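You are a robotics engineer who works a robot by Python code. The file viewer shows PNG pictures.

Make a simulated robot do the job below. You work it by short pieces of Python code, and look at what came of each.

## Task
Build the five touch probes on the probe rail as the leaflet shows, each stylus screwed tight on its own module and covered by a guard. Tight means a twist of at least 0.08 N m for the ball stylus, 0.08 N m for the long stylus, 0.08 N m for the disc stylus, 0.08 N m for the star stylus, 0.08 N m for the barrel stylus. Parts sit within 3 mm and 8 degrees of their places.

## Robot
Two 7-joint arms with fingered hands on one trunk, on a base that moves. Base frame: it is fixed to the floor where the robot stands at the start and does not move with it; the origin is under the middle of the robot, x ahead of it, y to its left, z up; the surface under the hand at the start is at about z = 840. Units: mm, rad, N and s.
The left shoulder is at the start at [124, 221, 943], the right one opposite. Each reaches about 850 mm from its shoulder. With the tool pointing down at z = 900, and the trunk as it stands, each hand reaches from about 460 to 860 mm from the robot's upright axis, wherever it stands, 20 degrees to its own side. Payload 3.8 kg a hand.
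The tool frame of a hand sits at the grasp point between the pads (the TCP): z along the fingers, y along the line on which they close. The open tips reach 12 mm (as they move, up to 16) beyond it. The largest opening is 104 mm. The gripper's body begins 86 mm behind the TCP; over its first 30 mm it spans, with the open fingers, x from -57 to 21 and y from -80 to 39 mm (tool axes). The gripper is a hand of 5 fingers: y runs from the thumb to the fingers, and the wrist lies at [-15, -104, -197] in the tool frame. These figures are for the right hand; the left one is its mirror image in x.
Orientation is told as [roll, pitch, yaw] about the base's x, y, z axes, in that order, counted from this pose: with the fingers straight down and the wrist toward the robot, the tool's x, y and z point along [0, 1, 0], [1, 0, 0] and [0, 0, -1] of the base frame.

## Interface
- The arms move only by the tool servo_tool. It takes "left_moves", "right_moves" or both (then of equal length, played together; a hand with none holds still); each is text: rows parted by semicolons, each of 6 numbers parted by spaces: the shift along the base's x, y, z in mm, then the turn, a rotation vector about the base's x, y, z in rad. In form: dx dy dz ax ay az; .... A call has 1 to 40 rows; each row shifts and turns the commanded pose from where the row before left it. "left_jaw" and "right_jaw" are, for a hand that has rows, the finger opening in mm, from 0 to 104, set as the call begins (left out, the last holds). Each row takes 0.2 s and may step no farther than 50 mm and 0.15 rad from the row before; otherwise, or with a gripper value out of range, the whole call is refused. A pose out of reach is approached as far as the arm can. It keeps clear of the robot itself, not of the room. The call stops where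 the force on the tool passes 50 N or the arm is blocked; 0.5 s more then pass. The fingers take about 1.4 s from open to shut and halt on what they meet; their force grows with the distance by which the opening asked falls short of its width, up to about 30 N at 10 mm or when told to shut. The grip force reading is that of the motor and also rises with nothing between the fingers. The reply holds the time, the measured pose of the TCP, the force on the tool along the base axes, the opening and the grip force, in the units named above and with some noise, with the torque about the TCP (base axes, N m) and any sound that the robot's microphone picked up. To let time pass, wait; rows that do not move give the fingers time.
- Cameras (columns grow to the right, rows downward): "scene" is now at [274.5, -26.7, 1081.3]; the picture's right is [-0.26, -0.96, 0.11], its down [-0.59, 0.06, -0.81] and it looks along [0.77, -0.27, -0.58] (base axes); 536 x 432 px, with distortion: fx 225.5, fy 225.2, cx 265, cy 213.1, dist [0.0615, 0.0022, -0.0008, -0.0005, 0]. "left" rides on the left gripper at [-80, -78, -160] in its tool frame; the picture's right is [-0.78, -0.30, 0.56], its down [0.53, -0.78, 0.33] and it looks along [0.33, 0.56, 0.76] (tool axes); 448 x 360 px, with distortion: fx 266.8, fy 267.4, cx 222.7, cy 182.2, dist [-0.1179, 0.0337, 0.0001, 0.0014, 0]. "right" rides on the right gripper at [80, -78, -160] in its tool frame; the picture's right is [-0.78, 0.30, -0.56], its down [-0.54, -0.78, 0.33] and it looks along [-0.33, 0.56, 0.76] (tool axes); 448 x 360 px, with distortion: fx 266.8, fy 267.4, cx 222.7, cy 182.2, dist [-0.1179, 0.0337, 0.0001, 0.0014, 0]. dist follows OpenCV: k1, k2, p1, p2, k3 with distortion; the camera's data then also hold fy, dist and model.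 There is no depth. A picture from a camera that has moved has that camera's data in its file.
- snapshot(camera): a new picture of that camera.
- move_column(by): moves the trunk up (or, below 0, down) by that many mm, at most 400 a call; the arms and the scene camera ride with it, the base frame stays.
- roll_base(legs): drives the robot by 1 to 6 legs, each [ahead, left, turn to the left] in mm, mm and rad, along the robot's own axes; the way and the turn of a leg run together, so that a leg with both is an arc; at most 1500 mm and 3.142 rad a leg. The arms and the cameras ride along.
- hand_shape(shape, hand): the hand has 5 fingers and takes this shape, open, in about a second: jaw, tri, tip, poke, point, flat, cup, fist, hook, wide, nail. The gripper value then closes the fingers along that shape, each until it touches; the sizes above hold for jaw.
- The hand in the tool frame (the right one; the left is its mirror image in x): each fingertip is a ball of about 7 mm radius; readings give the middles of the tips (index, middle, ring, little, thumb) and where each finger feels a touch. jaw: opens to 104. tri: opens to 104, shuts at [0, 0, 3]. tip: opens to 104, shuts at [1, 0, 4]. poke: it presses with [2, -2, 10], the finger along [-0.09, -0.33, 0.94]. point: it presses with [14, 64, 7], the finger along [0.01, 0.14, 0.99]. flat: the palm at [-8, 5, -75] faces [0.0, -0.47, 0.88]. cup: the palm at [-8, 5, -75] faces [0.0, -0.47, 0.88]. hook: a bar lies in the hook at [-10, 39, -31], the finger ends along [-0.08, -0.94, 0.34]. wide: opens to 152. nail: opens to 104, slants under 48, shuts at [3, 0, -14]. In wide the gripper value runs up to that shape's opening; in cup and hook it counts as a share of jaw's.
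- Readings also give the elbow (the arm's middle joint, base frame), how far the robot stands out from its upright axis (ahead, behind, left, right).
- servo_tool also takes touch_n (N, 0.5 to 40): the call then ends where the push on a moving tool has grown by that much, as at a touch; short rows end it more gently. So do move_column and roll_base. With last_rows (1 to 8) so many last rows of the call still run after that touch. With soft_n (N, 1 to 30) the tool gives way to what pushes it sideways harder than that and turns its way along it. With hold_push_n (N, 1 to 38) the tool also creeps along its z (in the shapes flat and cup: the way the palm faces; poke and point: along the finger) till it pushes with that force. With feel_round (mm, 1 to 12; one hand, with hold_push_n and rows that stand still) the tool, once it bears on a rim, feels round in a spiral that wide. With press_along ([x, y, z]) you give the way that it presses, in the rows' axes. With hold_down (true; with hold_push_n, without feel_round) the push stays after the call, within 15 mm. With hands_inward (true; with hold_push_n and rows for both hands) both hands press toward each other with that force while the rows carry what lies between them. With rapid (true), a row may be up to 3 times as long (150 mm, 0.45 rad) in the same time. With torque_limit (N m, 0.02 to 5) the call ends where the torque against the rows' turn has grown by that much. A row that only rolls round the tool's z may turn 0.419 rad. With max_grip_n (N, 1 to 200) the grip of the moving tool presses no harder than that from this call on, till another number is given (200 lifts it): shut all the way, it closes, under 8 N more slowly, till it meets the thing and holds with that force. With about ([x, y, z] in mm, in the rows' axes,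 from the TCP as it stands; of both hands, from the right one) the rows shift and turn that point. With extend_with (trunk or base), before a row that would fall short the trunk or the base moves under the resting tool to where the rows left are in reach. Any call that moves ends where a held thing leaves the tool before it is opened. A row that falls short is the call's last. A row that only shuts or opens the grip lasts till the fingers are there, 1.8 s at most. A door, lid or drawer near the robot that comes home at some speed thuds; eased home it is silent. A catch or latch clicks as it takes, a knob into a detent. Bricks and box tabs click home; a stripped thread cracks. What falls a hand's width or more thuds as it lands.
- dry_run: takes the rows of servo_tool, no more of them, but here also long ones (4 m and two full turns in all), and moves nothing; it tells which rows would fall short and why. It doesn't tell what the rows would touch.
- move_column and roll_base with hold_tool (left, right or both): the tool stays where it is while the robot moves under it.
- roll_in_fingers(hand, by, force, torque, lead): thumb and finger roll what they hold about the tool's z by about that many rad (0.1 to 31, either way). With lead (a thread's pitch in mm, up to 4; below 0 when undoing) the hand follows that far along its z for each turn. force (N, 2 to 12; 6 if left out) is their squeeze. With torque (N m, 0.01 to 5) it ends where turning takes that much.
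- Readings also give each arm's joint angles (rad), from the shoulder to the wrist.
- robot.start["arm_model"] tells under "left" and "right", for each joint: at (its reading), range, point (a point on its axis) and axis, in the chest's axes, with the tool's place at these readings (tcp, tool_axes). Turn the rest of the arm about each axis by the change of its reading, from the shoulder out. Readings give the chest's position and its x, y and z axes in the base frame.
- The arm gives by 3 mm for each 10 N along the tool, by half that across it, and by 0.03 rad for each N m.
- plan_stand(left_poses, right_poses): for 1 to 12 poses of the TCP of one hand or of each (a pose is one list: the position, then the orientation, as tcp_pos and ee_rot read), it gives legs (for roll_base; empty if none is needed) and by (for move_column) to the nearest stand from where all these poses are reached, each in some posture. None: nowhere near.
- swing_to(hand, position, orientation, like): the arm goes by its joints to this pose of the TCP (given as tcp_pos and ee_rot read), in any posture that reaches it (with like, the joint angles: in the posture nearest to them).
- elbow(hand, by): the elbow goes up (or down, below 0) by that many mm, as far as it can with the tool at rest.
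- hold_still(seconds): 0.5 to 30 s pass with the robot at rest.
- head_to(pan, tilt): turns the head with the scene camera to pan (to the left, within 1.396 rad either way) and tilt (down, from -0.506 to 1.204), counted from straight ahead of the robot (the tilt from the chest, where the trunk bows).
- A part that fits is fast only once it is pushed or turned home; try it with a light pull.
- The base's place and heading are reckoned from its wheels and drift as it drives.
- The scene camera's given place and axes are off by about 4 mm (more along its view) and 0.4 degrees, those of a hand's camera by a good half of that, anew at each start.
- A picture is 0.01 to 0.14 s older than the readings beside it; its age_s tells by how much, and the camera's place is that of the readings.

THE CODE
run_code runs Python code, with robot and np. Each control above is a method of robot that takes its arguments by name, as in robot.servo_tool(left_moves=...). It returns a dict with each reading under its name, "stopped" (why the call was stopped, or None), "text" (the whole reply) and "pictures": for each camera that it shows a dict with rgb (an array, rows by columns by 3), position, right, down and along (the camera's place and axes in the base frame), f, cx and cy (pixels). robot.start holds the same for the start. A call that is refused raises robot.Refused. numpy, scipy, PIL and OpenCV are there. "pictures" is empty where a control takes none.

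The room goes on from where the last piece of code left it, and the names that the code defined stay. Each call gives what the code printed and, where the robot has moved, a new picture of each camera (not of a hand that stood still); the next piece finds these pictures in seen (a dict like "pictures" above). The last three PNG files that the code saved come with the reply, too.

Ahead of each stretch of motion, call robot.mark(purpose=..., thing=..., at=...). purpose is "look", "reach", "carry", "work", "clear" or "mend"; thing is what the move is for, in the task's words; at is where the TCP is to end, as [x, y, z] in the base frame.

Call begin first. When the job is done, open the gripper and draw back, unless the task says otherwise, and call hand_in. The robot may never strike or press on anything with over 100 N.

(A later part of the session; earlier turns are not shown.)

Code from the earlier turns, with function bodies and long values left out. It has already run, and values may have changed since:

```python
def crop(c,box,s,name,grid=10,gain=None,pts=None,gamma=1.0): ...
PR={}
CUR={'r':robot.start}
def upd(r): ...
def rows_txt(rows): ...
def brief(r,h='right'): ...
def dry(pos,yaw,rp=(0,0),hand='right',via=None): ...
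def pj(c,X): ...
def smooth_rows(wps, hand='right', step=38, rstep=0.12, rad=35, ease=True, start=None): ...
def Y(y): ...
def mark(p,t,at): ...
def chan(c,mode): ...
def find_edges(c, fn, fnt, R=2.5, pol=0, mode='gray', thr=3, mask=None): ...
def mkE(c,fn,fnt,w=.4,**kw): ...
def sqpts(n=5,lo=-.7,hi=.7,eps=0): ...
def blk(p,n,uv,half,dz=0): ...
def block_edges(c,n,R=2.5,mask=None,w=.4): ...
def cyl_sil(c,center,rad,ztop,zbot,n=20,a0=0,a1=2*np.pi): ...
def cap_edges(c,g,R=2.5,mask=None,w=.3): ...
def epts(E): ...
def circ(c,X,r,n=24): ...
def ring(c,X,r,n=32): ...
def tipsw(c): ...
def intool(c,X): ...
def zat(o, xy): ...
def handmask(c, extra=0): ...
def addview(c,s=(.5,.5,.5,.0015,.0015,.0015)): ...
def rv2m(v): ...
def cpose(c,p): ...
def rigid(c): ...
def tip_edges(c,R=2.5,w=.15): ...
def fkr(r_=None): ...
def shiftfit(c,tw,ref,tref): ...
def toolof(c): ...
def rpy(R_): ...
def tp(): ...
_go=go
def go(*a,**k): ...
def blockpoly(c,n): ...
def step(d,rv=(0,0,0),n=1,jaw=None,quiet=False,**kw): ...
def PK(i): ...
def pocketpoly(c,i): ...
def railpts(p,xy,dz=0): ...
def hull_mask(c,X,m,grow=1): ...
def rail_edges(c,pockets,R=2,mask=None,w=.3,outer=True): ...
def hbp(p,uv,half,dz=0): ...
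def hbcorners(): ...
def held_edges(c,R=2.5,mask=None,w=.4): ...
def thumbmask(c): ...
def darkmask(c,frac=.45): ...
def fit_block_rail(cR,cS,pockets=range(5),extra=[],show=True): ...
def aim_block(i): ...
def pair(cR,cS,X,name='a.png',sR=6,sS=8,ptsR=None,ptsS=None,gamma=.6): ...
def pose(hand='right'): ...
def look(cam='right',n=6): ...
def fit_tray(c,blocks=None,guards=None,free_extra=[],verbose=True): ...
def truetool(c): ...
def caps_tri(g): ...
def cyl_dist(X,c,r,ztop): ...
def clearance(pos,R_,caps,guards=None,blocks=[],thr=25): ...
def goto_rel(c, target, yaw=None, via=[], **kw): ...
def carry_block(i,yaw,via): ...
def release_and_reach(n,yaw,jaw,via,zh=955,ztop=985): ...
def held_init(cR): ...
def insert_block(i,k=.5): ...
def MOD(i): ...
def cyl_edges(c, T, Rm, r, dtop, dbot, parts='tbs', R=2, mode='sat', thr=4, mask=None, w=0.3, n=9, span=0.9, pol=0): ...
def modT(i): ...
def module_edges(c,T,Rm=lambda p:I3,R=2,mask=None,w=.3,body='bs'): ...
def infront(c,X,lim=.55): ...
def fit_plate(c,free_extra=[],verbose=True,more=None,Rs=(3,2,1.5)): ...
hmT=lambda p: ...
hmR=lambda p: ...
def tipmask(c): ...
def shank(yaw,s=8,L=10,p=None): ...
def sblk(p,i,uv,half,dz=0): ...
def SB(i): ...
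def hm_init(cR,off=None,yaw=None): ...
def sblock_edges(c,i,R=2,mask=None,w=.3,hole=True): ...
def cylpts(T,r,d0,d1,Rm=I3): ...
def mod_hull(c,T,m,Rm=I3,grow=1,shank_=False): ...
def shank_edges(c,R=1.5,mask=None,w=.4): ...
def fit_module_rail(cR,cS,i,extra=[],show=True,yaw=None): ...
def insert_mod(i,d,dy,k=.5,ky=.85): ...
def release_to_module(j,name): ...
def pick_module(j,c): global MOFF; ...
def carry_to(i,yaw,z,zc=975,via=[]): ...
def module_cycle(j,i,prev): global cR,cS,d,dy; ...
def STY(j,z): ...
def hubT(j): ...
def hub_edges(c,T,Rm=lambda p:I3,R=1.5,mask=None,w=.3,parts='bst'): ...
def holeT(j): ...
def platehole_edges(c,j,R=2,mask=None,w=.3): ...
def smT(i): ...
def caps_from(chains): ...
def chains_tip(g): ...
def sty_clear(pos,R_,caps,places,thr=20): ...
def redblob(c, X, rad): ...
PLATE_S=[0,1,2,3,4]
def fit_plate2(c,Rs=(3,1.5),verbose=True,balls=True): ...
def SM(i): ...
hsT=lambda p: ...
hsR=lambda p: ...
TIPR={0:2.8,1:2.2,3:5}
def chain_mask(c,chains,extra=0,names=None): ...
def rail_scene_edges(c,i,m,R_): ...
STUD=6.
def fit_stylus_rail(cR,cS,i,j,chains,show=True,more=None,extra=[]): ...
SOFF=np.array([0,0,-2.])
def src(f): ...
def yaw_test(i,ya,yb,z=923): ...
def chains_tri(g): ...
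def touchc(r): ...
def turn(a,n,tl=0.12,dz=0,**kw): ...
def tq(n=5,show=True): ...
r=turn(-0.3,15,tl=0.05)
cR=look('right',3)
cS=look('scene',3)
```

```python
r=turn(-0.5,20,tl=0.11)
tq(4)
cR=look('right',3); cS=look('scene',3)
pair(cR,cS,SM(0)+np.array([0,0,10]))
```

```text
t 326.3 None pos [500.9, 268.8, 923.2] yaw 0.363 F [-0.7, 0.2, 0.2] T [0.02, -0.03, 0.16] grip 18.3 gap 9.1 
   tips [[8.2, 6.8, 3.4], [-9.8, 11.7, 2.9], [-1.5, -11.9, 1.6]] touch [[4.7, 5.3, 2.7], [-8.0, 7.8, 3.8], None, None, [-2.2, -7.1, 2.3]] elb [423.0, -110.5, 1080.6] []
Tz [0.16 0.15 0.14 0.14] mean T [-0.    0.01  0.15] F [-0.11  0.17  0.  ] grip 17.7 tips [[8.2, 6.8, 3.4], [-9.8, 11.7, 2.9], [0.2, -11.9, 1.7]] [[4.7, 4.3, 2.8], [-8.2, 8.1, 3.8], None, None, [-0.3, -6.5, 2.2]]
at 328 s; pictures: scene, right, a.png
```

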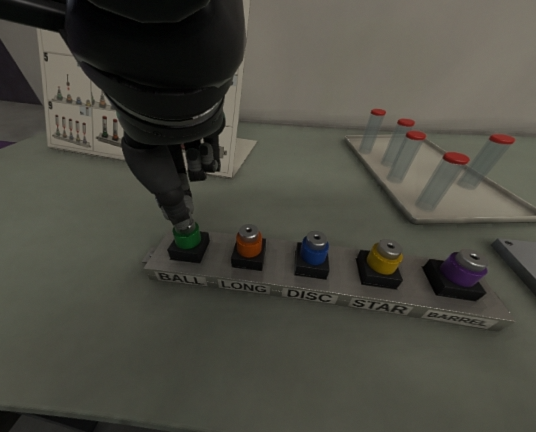

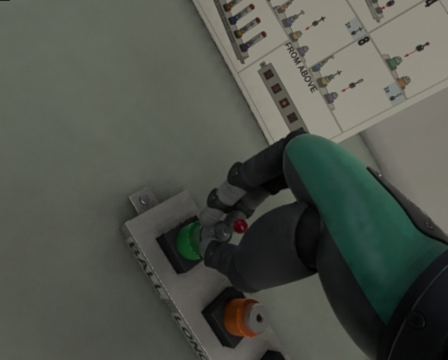

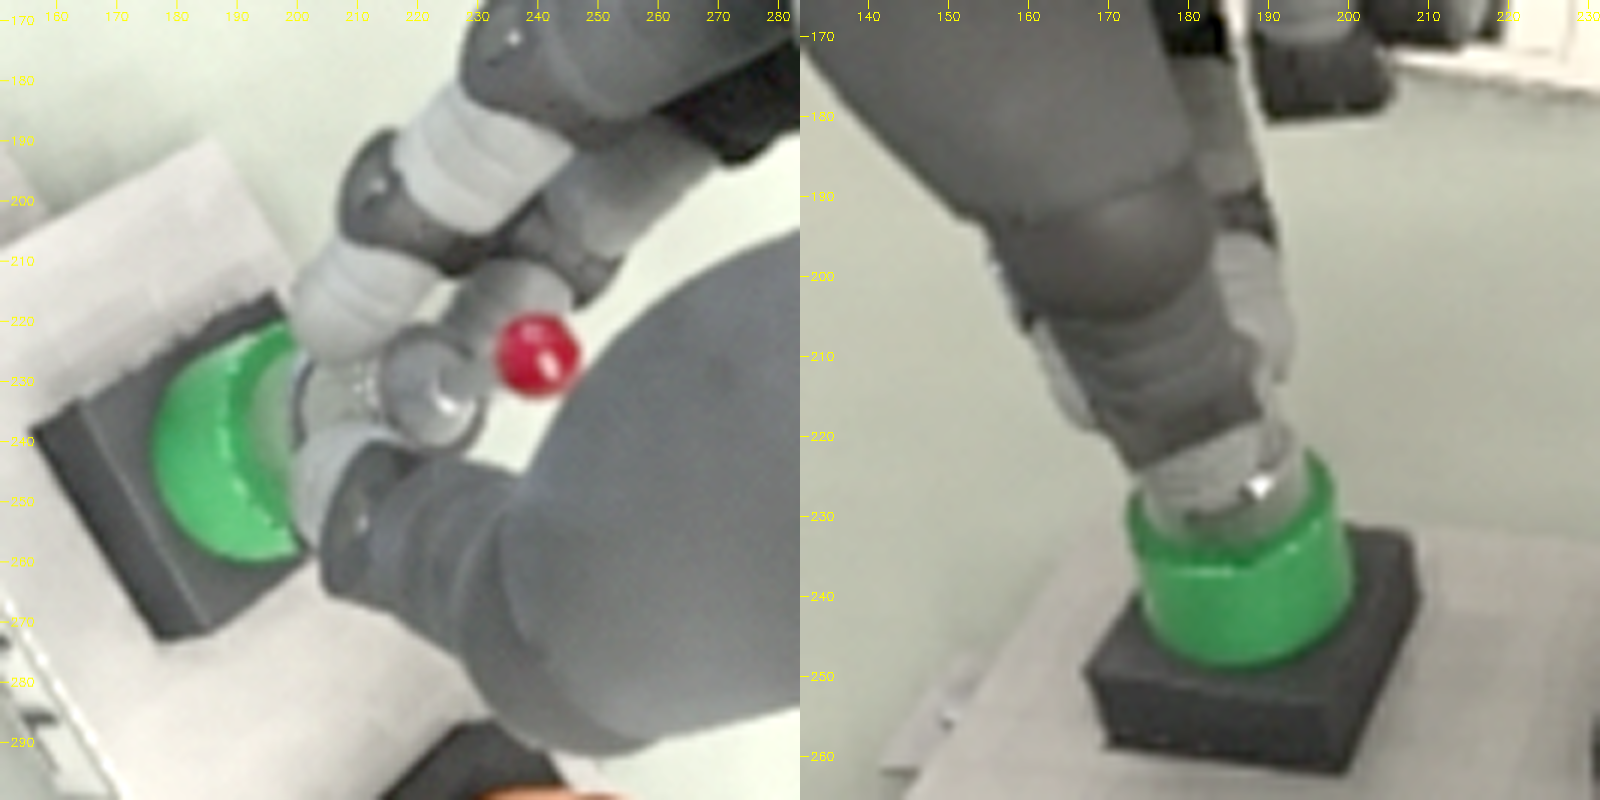

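```python
print(STY(0,0), PLATE_S)
def caps_tri2(g): return caps_from(chains_tri(g))
for yw in (0.55,0.65,0.8,1.0):
    P=STY(0,868.5)
    print(yw,sty_clear(P,Y(yw),caps_tri2(32),{j:STY(j,855.6) for j in PLATE_S},thr=30))
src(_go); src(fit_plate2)
P=STY(0,940)
p,R=pose()
dry(STY(0,866),0.7,via=[(np.r_[p[:2],990],0.363),(STY(0,990),0.7)]) if False else None
rows=[np.r_[0,0,66,0,0,0],np.r_[P[0]-p[0],P[1]-p[1],0,0,0,0.7-0.363],np.r_[0,0,866-p[2]-66,0,0,0]]
print(robot.dry_run(right_moves=rows_txt(rows))['text'][:300])
```

```text
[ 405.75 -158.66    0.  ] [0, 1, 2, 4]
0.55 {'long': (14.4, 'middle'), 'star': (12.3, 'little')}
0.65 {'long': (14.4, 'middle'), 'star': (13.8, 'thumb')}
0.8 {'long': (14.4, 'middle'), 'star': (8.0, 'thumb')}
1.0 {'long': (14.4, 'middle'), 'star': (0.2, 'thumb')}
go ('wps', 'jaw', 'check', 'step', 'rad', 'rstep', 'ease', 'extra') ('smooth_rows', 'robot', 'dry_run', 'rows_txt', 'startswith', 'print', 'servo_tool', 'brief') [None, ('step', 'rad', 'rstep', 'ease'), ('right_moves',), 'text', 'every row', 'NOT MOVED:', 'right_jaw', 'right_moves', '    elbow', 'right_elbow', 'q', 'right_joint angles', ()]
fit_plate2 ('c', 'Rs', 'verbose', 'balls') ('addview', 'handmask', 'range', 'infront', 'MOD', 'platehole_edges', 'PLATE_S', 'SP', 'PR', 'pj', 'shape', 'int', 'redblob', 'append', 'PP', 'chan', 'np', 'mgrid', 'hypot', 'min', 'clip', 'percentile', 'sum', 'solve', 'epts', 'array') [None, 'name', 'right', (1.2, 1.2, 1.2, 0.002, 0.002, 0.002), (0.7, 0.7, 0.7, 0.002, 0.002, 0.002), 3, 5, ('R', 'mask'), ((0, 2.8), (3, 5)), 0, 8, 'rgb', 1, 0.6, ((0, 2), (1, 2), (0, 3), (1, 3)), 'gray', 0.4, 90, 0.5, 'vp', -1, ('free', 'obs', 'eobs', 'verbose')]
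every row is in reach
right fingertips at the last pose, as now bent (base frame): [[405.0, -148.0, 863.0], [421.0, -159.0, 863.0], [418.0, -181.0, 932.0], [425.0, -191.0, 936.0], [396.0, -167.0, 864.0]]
at 328 s; pictures: scene
```

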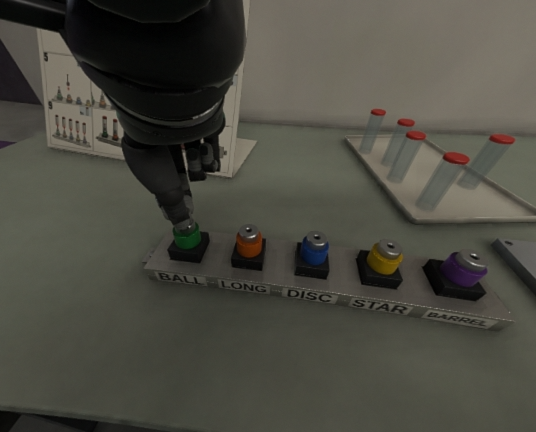

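```python
p,R=pose()
mark('clear','ball stylus',[p[0],p[1],975])
r=robot.servo_tool(right_moves='0 0 0 0 0 0',right_jaw=32); upd(r); brief(r)
mark('reach','long stylus',STY(0,869).round().tolist())
r=go([(np.r_[p[:2],985],Y(0.37)),(STY(0,985),Y(0.62)),(STY(0,940),Y(0.62))],jaw=32,rad=22); upd(r)
cR=look('right',5); cS=look('scene',5)
fit_plate2(cR)
print(truetool(cR)[0],pose()[0],STY(0,0))
crop(cS,(150,180,225,275),11,'b.png',gamma=0.5)
crop(cR,(120,150,300,330),5,'c.png',gamma=0.6)
```

```text
t 330.1 stopped None | pos [499.7, 268.3, 923.9] rot [0.007, -0.001, 0.357] F [0.0, 0.6, -0.5] T [0.01, -0.02, 0.0] gap 33.5 grip 0.0
    right_mean force: [-0.14, 0.16, -0.35]
    right joints allow a turn about the tool's z of: [1.745, -2.967]
t 333.9 stopped None | pos [405.2, -160.4, 939.1] rot [0.002, 0.0, 0.619] F [0.7, 0.2, 0.1] T [-0.01, 0.0, 0.0] gap 33.5 grip 0.2
    right joints allow a turn about the tool's z of: [1.396, -1.222]
    elbow [83.5, -306.6, 925.2] q [2.363, 1.965, -1.182, 2.26, 2.108, -1.592, -0.166]
    true tool [ 404.7 -160.8  939. ] [0.001, 0.0, 0.619]
v79 [1.5188, 0.8205, 0.2925, 0.0003, -0.001, 0.0007] +- [0.635, 0.493, 0.787, 0.002, 0.002, 0.002]
rms/max r 0.06/0.1
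edges r0.10 r0.06 r0.11 r0.12
[ 406.43 -159.83  939.44] [ 404.74 -160.77  939.05] [ 405.75 -158.66    0.  ]
at 334 s; pictures: scene, right, b.png, c.png
```

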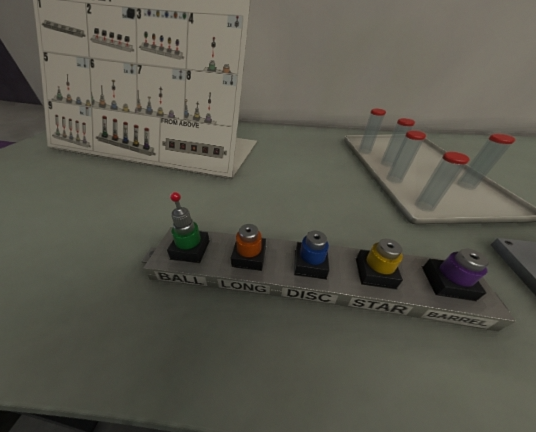

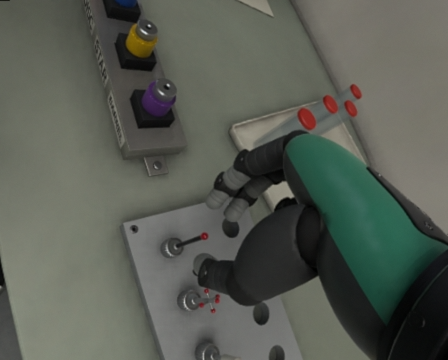

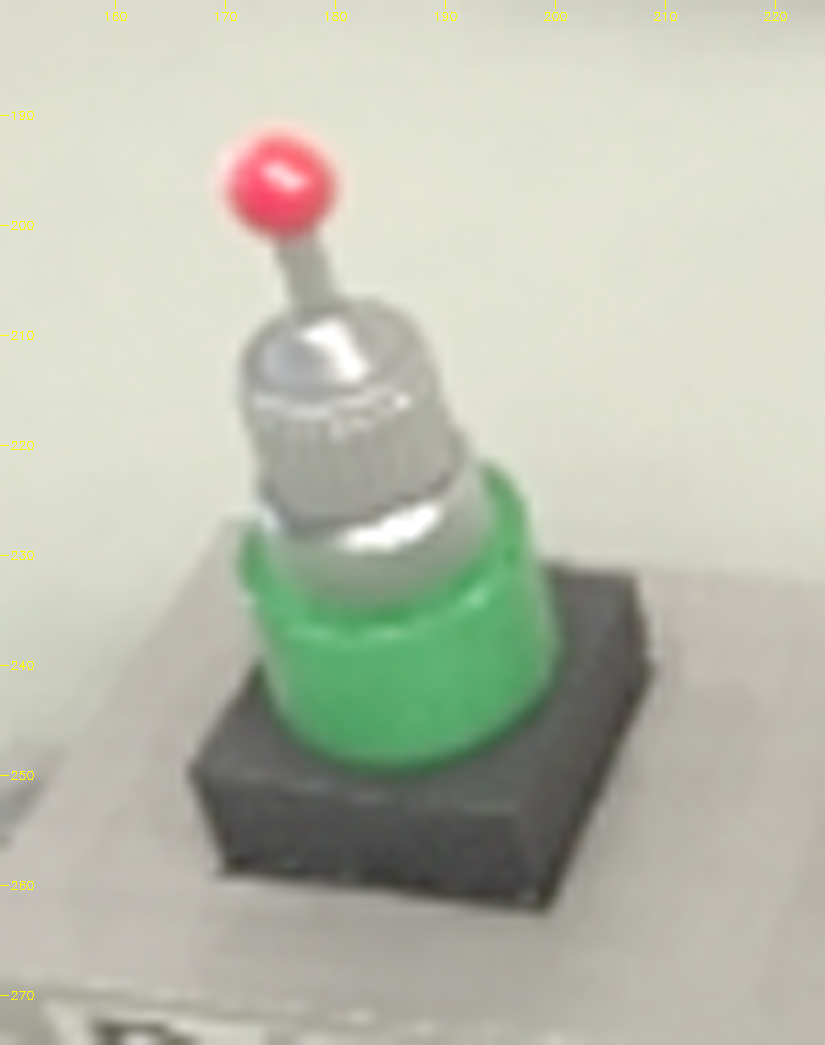

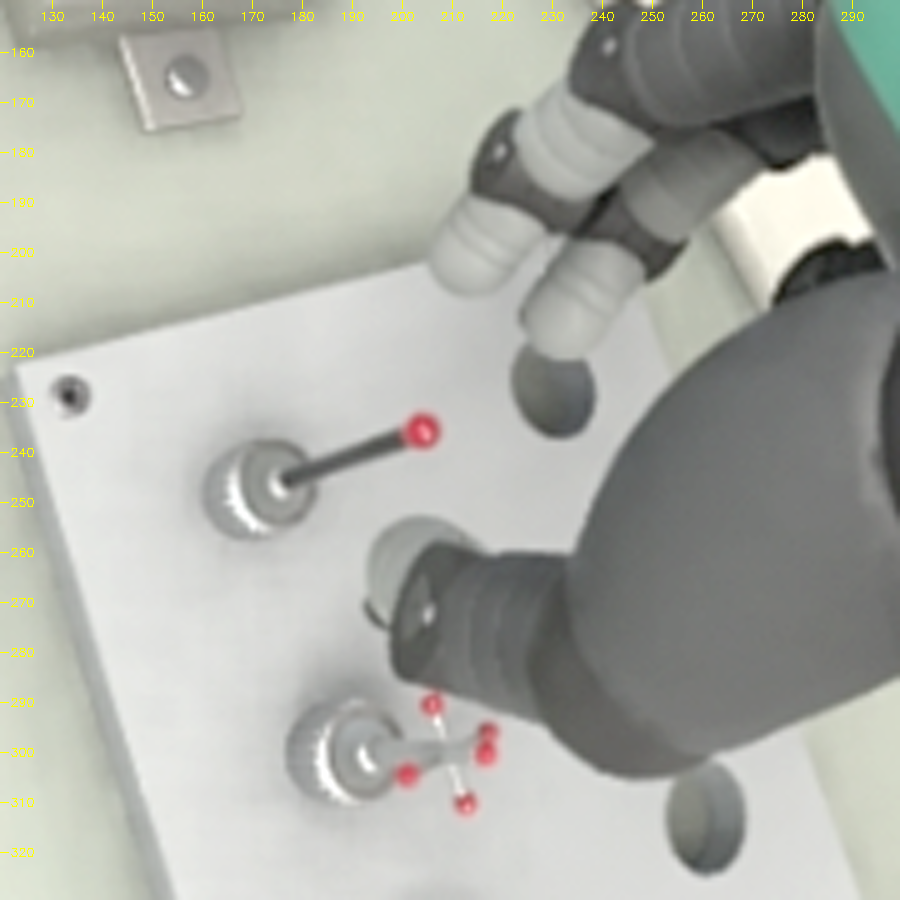

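```python
tg=STY(0,869)+0.3*Y(0.62)[:,1]+0.4*Y(0.62)[:,0]
r=goto_rel(cR,tg,0.62,step=20,jaw=28); upd(r)
cR=look('right',5)
fit_plate2(cR)
tt,Rt=truetool(cR)
print(tt,pose()[0],'hub top in tool',Rt.T@(STY(0,855.6+14.7)-tt), r['right_fingertips'])
crop(cR,(160,170,290,300),7,'c.png',gamma=0.6,pts=pj(cR,np.vstack([circ(cR,STY(0,870.3),8.4),circ(cR,STY(0,855.6),8.4)])) if False else None)
```

```text
t 335.4 stopped None | pos [403.5, -157.0, 868.5] rot [0.002, 0.0, 0.619] F [-1.4, 0.2, -0.8] T [0.01, -0.01, 0.0] gap 27.4 grip 0.0
    right joints allow a turn about the tool's z of: [0.349, -1.571]
    elbow [45.4, -291.1, 911.5] q [2.306, 2.136, -1.33, 2.395, 2.035, -1.422, -0.279]
    true tool [ 403.8 -157.2  869.2] [0.002, -0.0, 0.618]
v80 [1.7617, -0.2339, 0.4841, -0.0002, -0.0009, 0.0004] +- [0.605, 0.509, 0.701, 0.002, 0.002, 0.002]
rms/max r 0.07/0.1
edges r0.19 r0.18
[ 405.75 -157.39  869.78] [ 403.84 -157.17  869.19] hub top in tool [-1.04 -0.74 -0.53] [[8.2, 20.5, 4.3], [-8.7, 20.9, 4.0], [-24.9, -7.6, -55.5], [-35.8, -7.6, -62.0], [-0.1, -21.9, 4.0]]
at 335 s; pictures: scene, right, c.png
```

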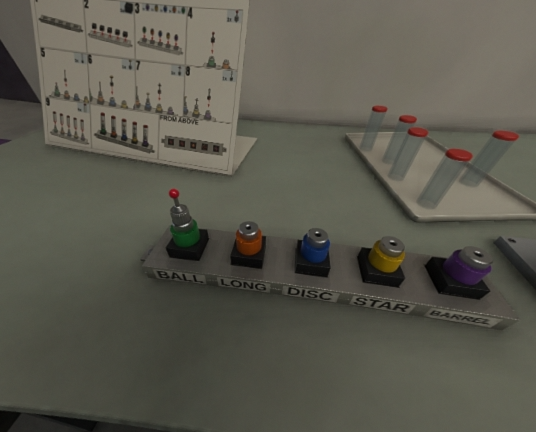

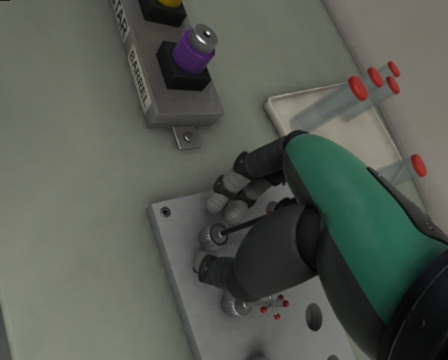

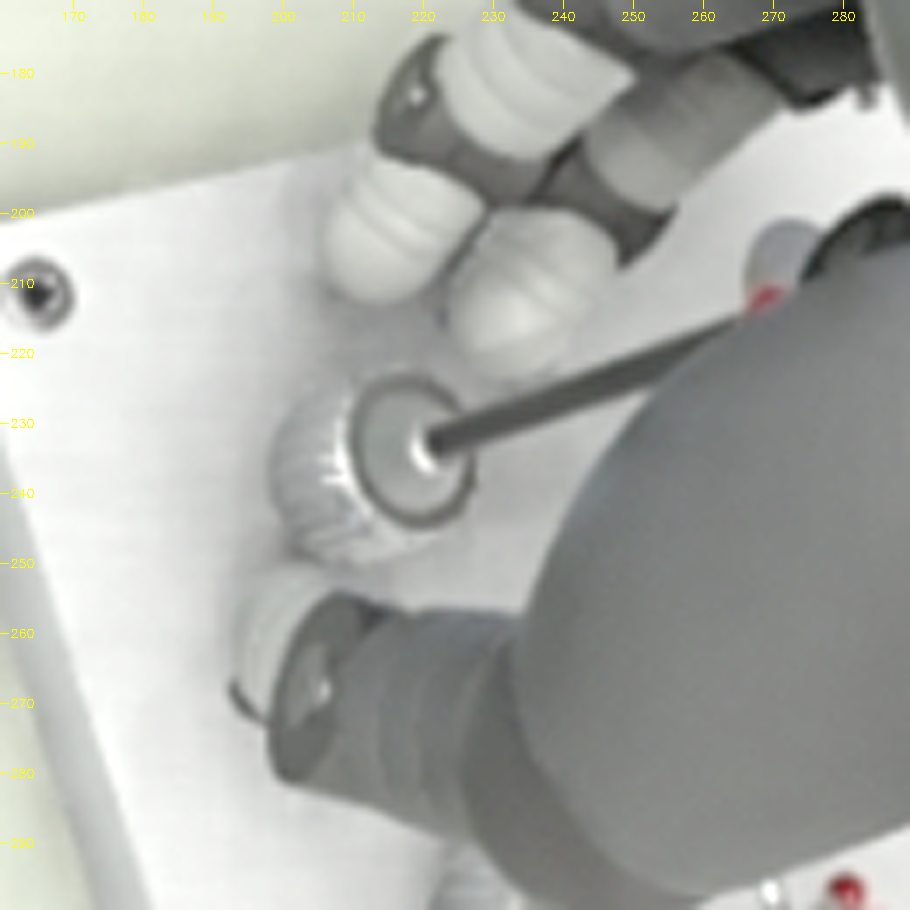

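```python
r=robot.servo_tool(right_moves='0 0 -1.3 0 0 0;0 0 0 0 0 0',right_jaw=12,max_grip_n=10); upd(r)
r=robot.servo_tool(right_moves='0 0 0 0 0 0',right_jaw=0,max_grip_n=10); upd(r); brief(r)
cG=look('right',3)
crop(cG,(160,170,290,300),7,'c.png',gamma=0.6)
ok=sum(t is not None for t in (r.get('right_touch') or []))>=3
print(ok)
```

```text
t 337.0 stopped None | pos [404.8, -157.7, 867.2] rot [0.002, 0.0, 0.619] F [-0.7, -0.3, 0.5] T [-0.05, -0.02, 0.0] gap 12.3 grip 10.1
    right_mean force: [-0.8, -0.57, 0.1]
    right_touch: [[4.1, 7.9, 3.4], [-6.6, 8.6, 3.1], -, -, [0.0, -6.3, 3.0]]
    right joints allow a turn about the tool's z of: [0.175, -1.571]
True
at 337 s; pictures: scene, right, c.png
```

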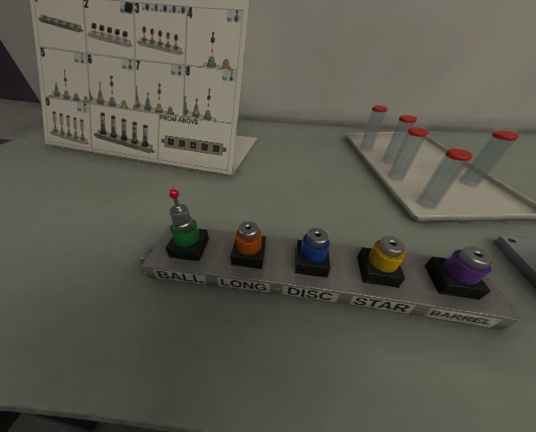

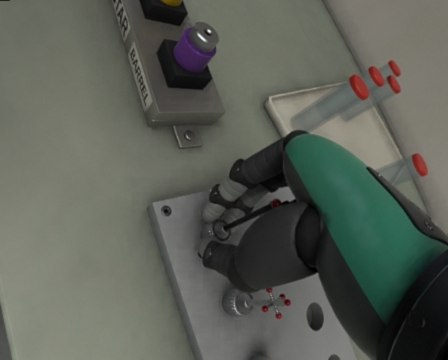

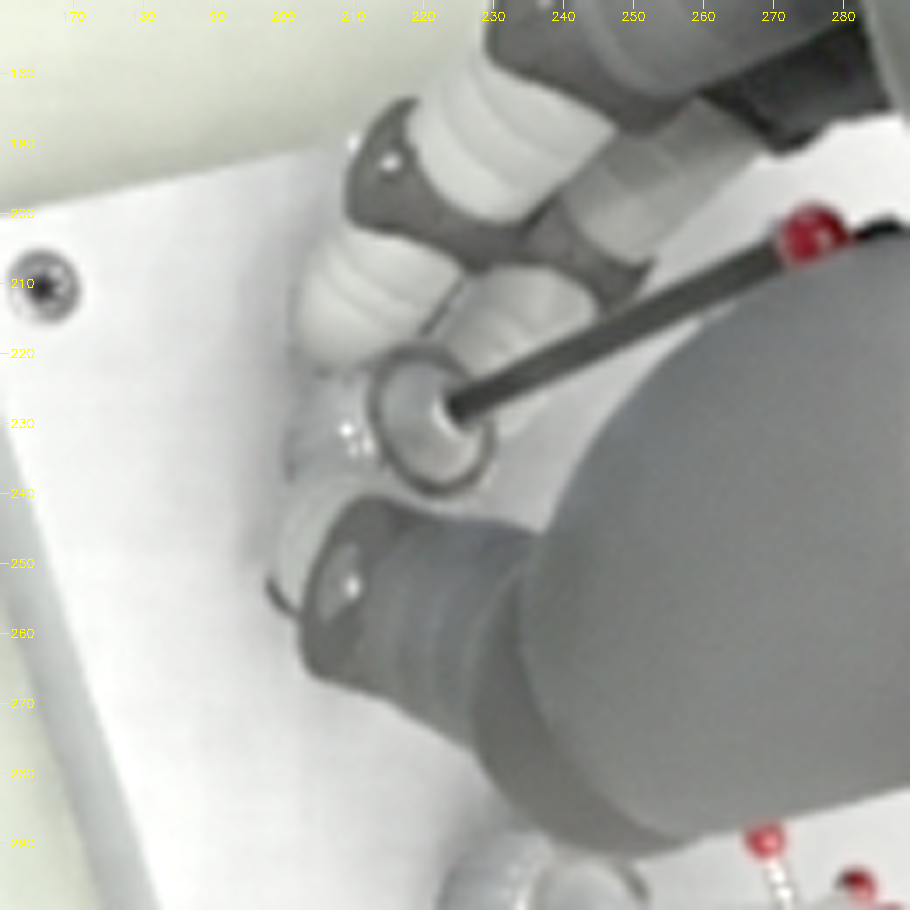

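```python
p,R=pose()
H=SM(1).copy(); H[2]=940
mark('carry','long stylus',[490,195,927])
r=go([(np.r_[p[:2],985],Y(0.62)),(np.r_[H[:2],985],Y(1.4)),(H,Y(1.4))],rad=35); upd(r)
PLATE_S=[1,2,4]
cR=look('right',5); cS=look('scene',5)
res=fit_stylus_rail(cR,cS,1,0,chains_tri(12))
print(res,PR['hs'],PR['sm1'],SM(1),truetool(cR)[0],pose()[0], SOFF, TIPR, STUD)
```

```text
t 340.6 stopped None | pos [488.7, 196.3, 942.1] rot [-0.002, -0.001, 1.403] F [-0.6, 0.5, -0.1] T [0.03, -0.01, -0.02] gap 12.2 grip 9.9
    right_touch: [[4.2, 7.3, 3.3], [-6.9, 9.5, 3.4], -, -, [-0.3, -7.0, 2.7]]
    right joints allow a turn about the tool's z of: [3.316, -2.443]
    elbow [397.6, -202.3, 1013.0] q [2.206, 0.726, -1.239, 1.997, 1.967, -1.281, -0.033]
    true tool [488.5 196.3 941.4] [-0.002, -0.0, 1.403]
v81 [2.3195, 0.5938, -1.1135, -0.0005, -0.0006, -0.0009] +- [0.521, 0.473, 0.609, 0.002, 0.002, 0.002]
hs [492.076, 198.6469, 943.8425, -0.0709, -0.0079] +- [0.527, 0.367, 0.575, 0.006, 0.008]
sm1 [-0.3215, 0.1239, 1.1613] +- [0.283, 0.228, 0.358]
rms/max r 0.08/0.1 | s 0.12/0.1
edges r0.70 r0.67 r1.06 r0.48 s0.56 s0.26 s0.39 s0.73 s0.39 s0.61 s0.38 s0.09 s0.23 s0.43 s0.62 s0.68 s0.73 s0.71 s0.26 s0.55 s0.37 s0.19 s0.46 s0.51 r0.19 r0.79 r0.39 s0.26 s0.87 s1.08
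to go [ -2.55  -2.53 -13.15] tilt [-0.071, -0.008] hub top in tool [-0.76  2.1  -3.55]
[ -2.55  -2.53 -13.15] [492.08 198.65 943.84  -0.07  -0.01] [-0.32  0.12  1.16] [489.69 194.65 910.04] [490.98 196.7  940.29] [488.51 196.28 941.39] [ 0.  0. -2.] {0: 2.8, 1: 2.2, 3: 5} 6.0
at 341 s; pictures: scene, right, a.png
```

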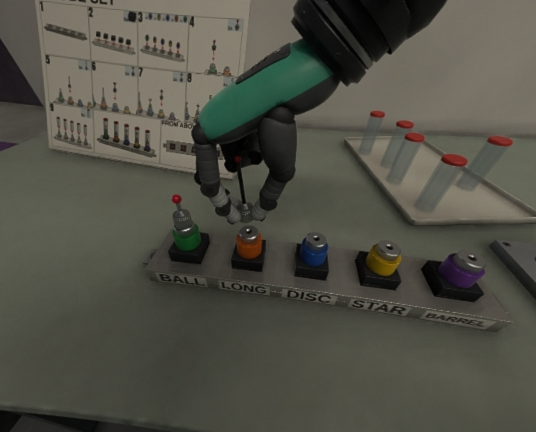

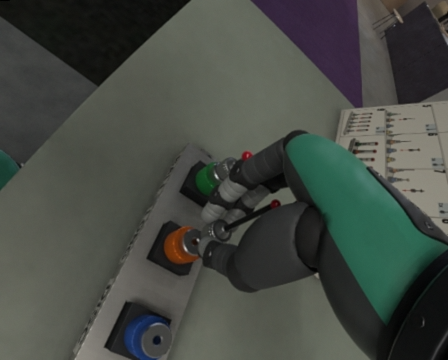

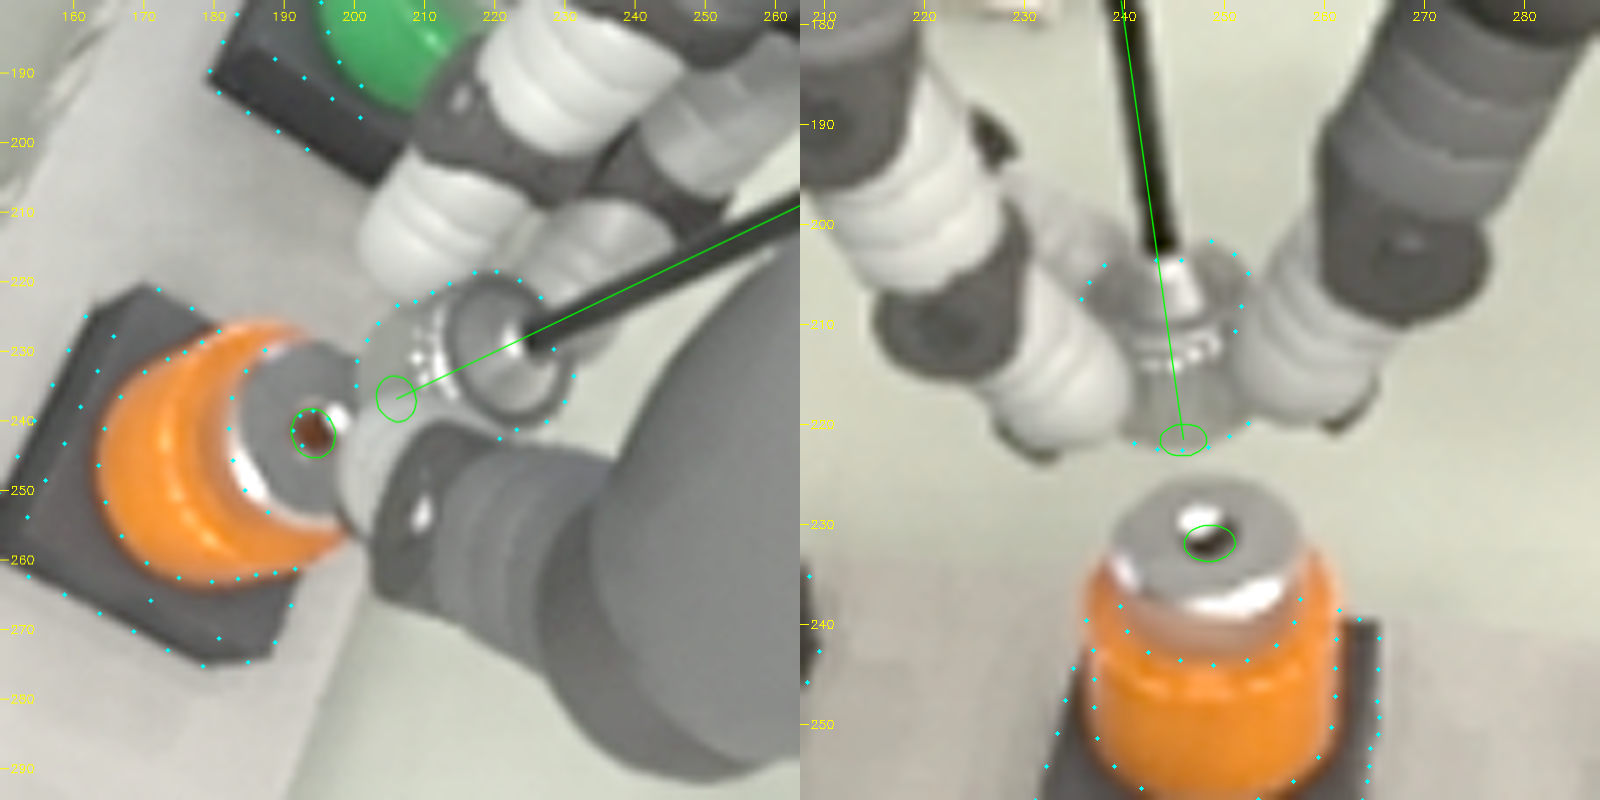

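```python
from scipy.spatial.transform import Rotation as Rot
def stud_now():
    h=PR['hs']; Rm=Rot.from_rotvec([h[3],h[4],0]).as_matrix()
    return h[:3]+Rm@np.array([0,0,-(14.7+STUD)])
def align(res,above,cR,n=3,tilt=True):
    tt,_=truetool(cR); ab=stud_now()-tt
    rv=np.array([-PR['hs'][3],-PR['hs'][4],0])*(1 if tilt else 0)
    d=np.array(res)+[0,0,above]
    rows=[np.r_[d/n,rv/n]]*n
    r=robot.servo_tool(right_moves=rows_txt(rows),about=ab.tolist()); upd(r); brief(r); return r
print(stud_now())
r=align(res,4.5,cR)
cR=look('right',5); cS=look('scene',5)
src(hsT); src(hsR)
res=fit_stylus_rail(cR,cS,1,0,chains_tri(12))
print(res,PR['hs'],PR['sm1'],SM(1),truetool(cR)[0],pose()[0])
```

```text
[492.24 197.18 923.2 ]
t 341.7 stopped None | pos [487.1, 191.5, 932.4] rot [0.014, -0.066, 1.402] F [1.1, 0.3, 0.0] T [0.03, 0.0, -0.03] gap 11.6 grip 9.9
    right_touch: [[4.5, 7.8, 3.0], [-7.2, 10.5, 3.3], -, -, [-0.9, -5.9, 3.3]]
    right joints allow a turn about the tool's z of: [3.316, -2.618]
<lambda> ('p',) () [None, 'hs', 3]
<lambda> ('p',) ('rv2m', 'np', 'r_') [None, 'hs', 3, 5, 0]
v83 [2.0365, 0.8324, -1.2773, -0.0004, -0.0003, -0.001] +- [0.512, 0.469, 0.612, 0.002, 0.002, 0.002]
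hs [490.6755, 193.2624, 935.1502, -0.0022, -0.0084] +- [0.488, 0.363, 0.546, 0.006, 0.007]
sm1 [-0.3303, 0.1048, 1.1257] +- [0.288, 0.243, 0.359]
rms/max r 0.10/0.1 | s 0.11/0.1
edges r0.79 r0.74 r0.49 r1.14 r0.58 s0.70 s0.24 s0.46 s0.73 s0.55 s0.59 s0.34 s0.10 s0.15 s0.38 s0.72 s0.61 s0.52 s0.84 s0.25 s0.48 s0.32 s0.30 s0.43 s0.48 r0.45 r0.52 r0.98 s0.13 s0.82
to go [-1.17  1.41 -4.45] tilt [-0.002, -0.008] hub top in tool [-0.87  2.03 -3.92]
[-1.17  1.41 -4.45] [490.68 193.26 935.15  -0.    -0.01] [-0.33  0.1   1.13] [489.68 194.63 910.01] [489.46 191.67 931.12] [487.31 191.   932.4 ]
at 342 s; pictures: scene, right, a.png
```

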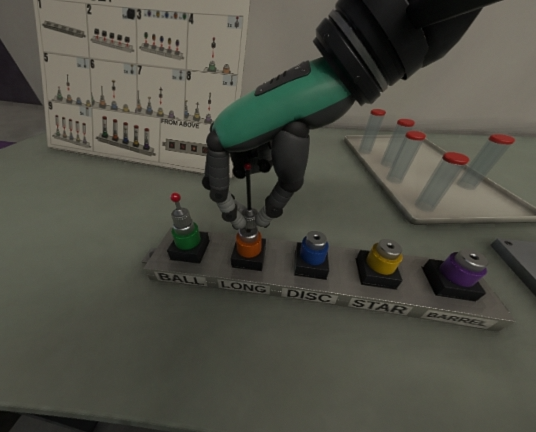

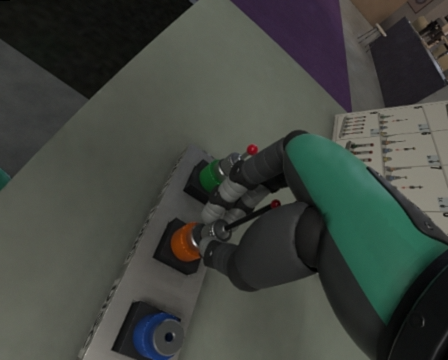

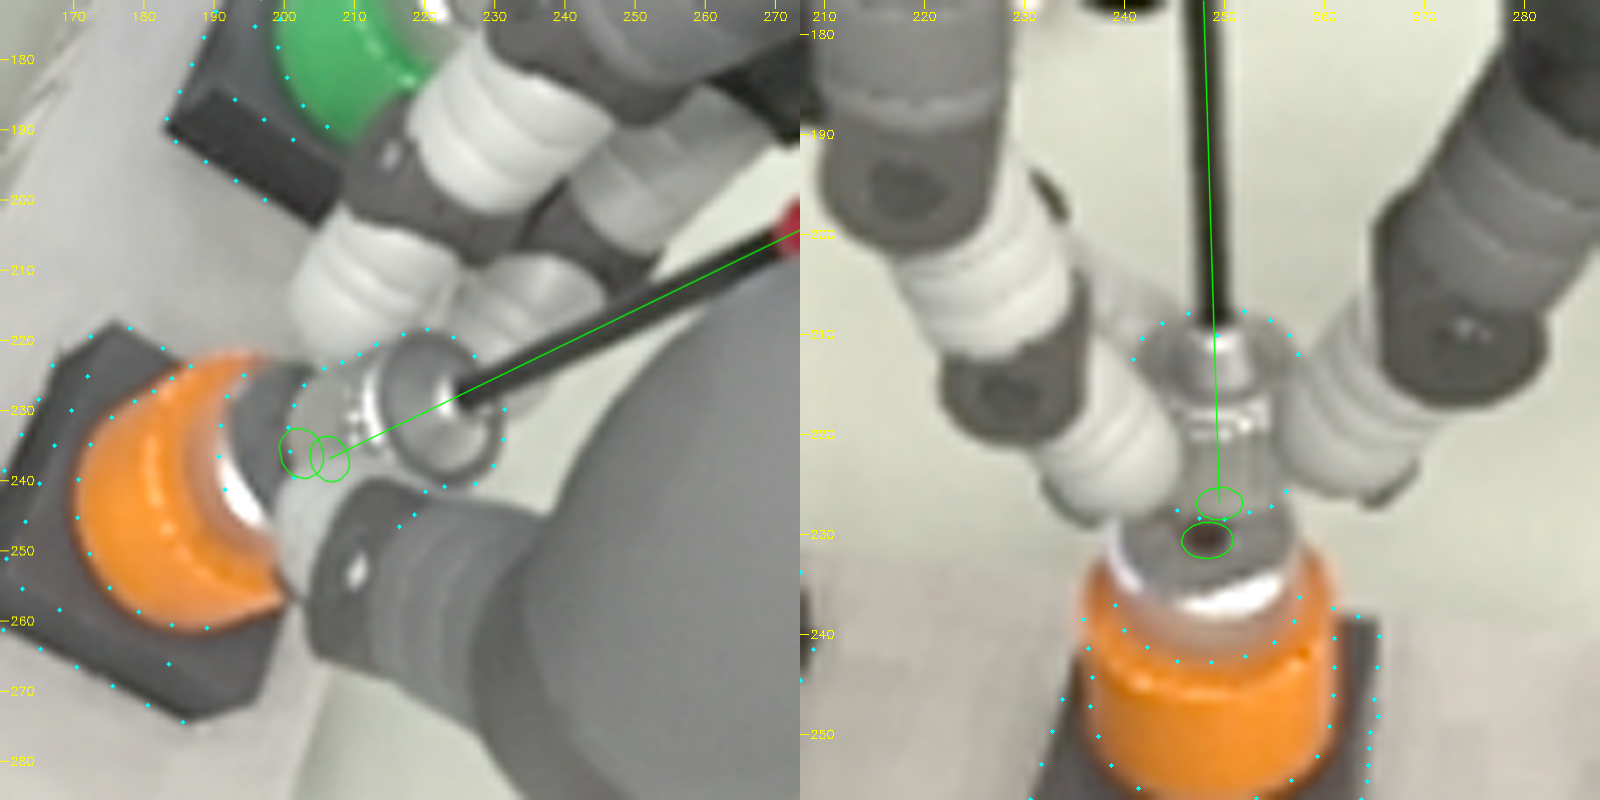

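```python
rows='-0.7 0.8 -1 0 0 0;-0.5 0.6 -1 0 0 0;'+';'.join(['0 0 -1.5 0 0 0']*7)
r=robot.servo_tool(right_moves=rows,touch_n=2.5); upd(r); brief(r)
cR=look('right',5); cS=look('scene',5)
res=fit_stylus_rail(cR,cS,1,0,chains_tri(12))
print(res,PR['hs'],'gap',PR['hs'][2]-14.7-SM(1)[2],truetool(cR)[0],pose()[0])
tq(2)
```

```text
t 343.6 stopped stopped in row 7 (right hand): the force on the tool changed by as much as was asked; the commanded pose now lies on the row's line, as far along as the tool got | pos [487.0, 193.6, 924.7] rot [0.015, -0.066, 1.402] F [-0.4, -0.1, -0.2] T [0.02, 0.0, -0.02] gap 11.6 grip 10.6
    right_touch: [[3.4, 7.3, 2.7], [-6.7, 10.1, 3.1], -, -, [-1.7, -5.8, 3.4]]
    right joints allow a turn about the tool's z of: [3.316, -2.793]
    stopped in row 7 (right hand): the force on the tool changed by as much as was asked; the commanded pose now lies on the row's line, as far along as the tool got
v85 [1.3955, 0.3137, -1.3834, -0.0006, -0.0, -0.001] +- [0.514, 0.476, 0.652, 0.002, 0.002, 0.002]
hs [488.4501, 194.3755, 928.8832, -0.0055, -0.0002] +- [0.518, 0.384, 0.57, 0.007, 0.008]
sm1 [-0.3382, 0.211, 1.2116] +- [0.291, 0.248, 0.357]
rms/max r 0.10/0.1 | s 0.17/0.2
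edges r0.63 r0.69 r1.16 r0.72 s0.73 s0.18 s0.39 s0.94 s0.46 s0.64 s0.31 s0.16 s0.15 s0.49 s0.78 s0.60 s0.55 s0.82 s0.28 s0.50 s0.31 s0.22 s0.41 s0.52 r1.38 r1.03 r0.63 s1.33 s1.00 s0.85
to go [1.22 0.47 1.91] tilt [-0.005, -0.0] hub top in tool [-0.07  1.09 -4.2 ]
[1.22 0.47 1.91] [488.45 194.38 928.88  -0.01  -0.  ] gap 4.091662457675056 [488.19 193.6  924.62] [486.71 193.48 926.04]
Tz [-0.03  0.07] mean T [ 0.   -0.01  0.02] F [-0.26 -0.05 -0.36] grip 10.0 tips [[8.2, 11.2, 4.4], [-9.9, 13.4, 3.6], [0.0, -12.3, 2.4]] [[4.1, 8.3, 3.9], [-6.4, 10.5, 2.7], None, None, [-1.1, -5.9, 3.0]]
at 345 s; pictures: scene, right, a.png
```

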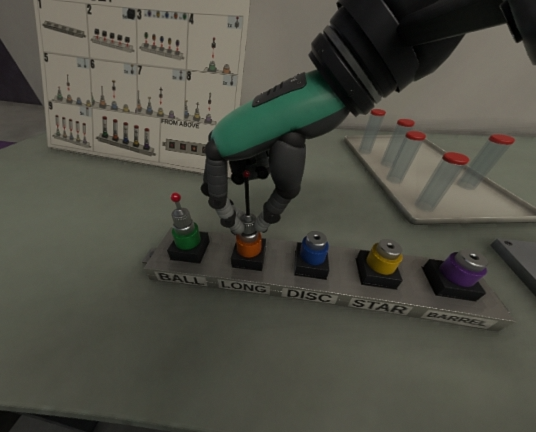

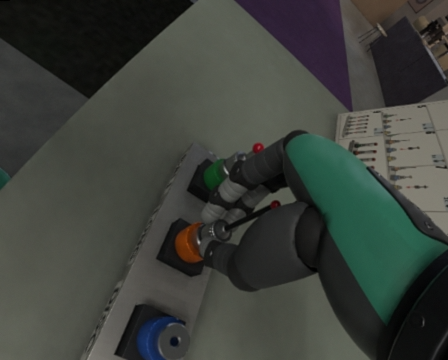

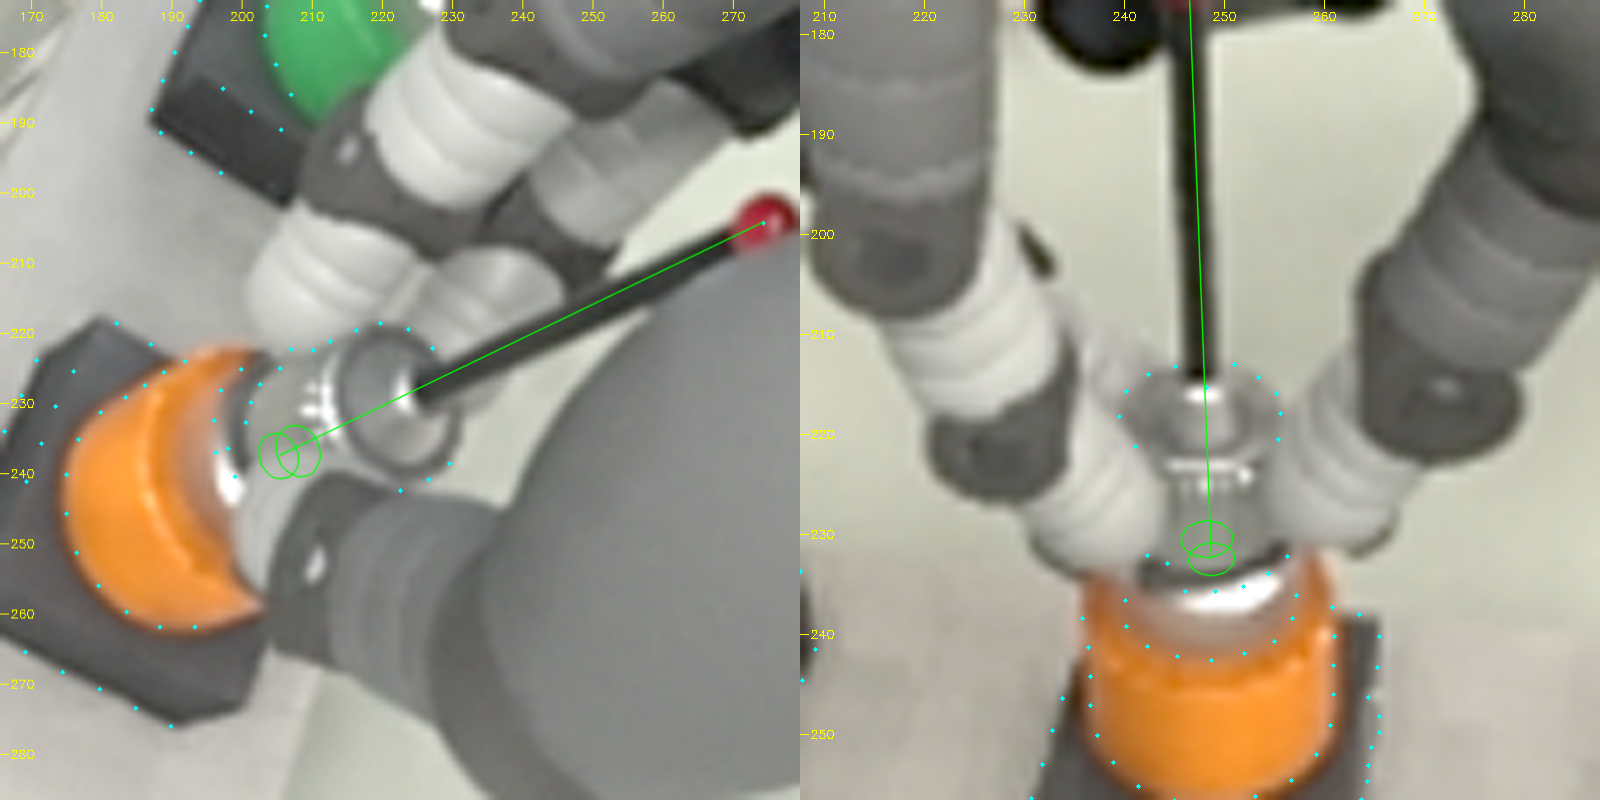

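```python
def hubc(r):
    # centre of the held hub in the tool frame, from the three fingertip middles
    A,B,C=[np.array(r['right_fingertips'][k],float) for k in (0,1,4)]
    from scipy.optimize import least_squares
    s=least_squares(lambda p:[np.hypot(*(A[:2]-p[:2]))-p[2],np.hypot(*(B[:2]-p[:2]))-p[2],np.hypot(*(C[:2]-p[:2]))-p[2]],[0,1,14])
    return np.r_[s.x[:2],3.3],s.x[2]
def stroke(a,ab,per=0.14,push=3,tl=0.1,dz=0,ease=True):
    n=int(np.ceil(abs(a)/per))
    w=np.ones(n+ (2 if ease else 0))
    if ease: w[0]=w[-1]=0.5
    w=w/w.sum()
    rows=[np.r_[0,0,dz*k,0,0,a*k] for k in w]
    kw=dict(right_moves=rows_txt(rows),about=[float(x) for x in ab])
    if push: kw['hold_push_n']=push
    if tl: kw['torque_limit']=tl
    r=robot.servo_tool(**kw); upd(r)
    print('t',r['time'],r['stopped'],'pos',r['right_tcp_pos'],'rot',r['right_ee_rot'],'F',r['right_ft_force'],'T',r['right_ft_torque'],'grip',r['right_grasp_force'],'gap',r['right_finger_gap'],'hub',hubc(r)[0][:2].round(1),'elb',r['right_elbow'],[l for l in r['text'].split('\n') if 'sound' in l or 'heard' in l])
    return r
print(hubc(CUR['r']))
p,R=pose()
ab=R@np.array([-1.7,1.9,3.3]); print(ab)
print(robot.dry_run(right_moves=rows_txt([np.r_[0,0,0,0,0,-0.15]]*14))['text'][:200])
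mark('work','long stylus',[488,194,924])
r=stroke(-2.1,ab)
cR=look('right',4); cS=look('scene',4)
pair(cR,cS,SM(1)+np.array([0,0,10]))
```

```text
(array([-2.15,  1.63,  3.3 ]), np.float64(14.094258145979747))
[ 1.99  1.81 -3.19]
right hand would fall short: row 9, 10, 11, 12, 13, 14 (row 9: the arm would meet the robot's body; short by 0.0 mm and 0.122 rad; another posture of the arm reaches the last pose; with extend_with th
t 347.3 None pos [486.1, 197.0, 924.2] rot [0.016, -0.07, 0.174] F [0.7, 1.1, 2.9] T [0.01, -0.03, 0.02] grip 10.3 gap 11.6 hub [-2.7  2.5] elb [393.1, -169.3, 1078.7] []
at 347 s; pictures: scene, right, a.png
```

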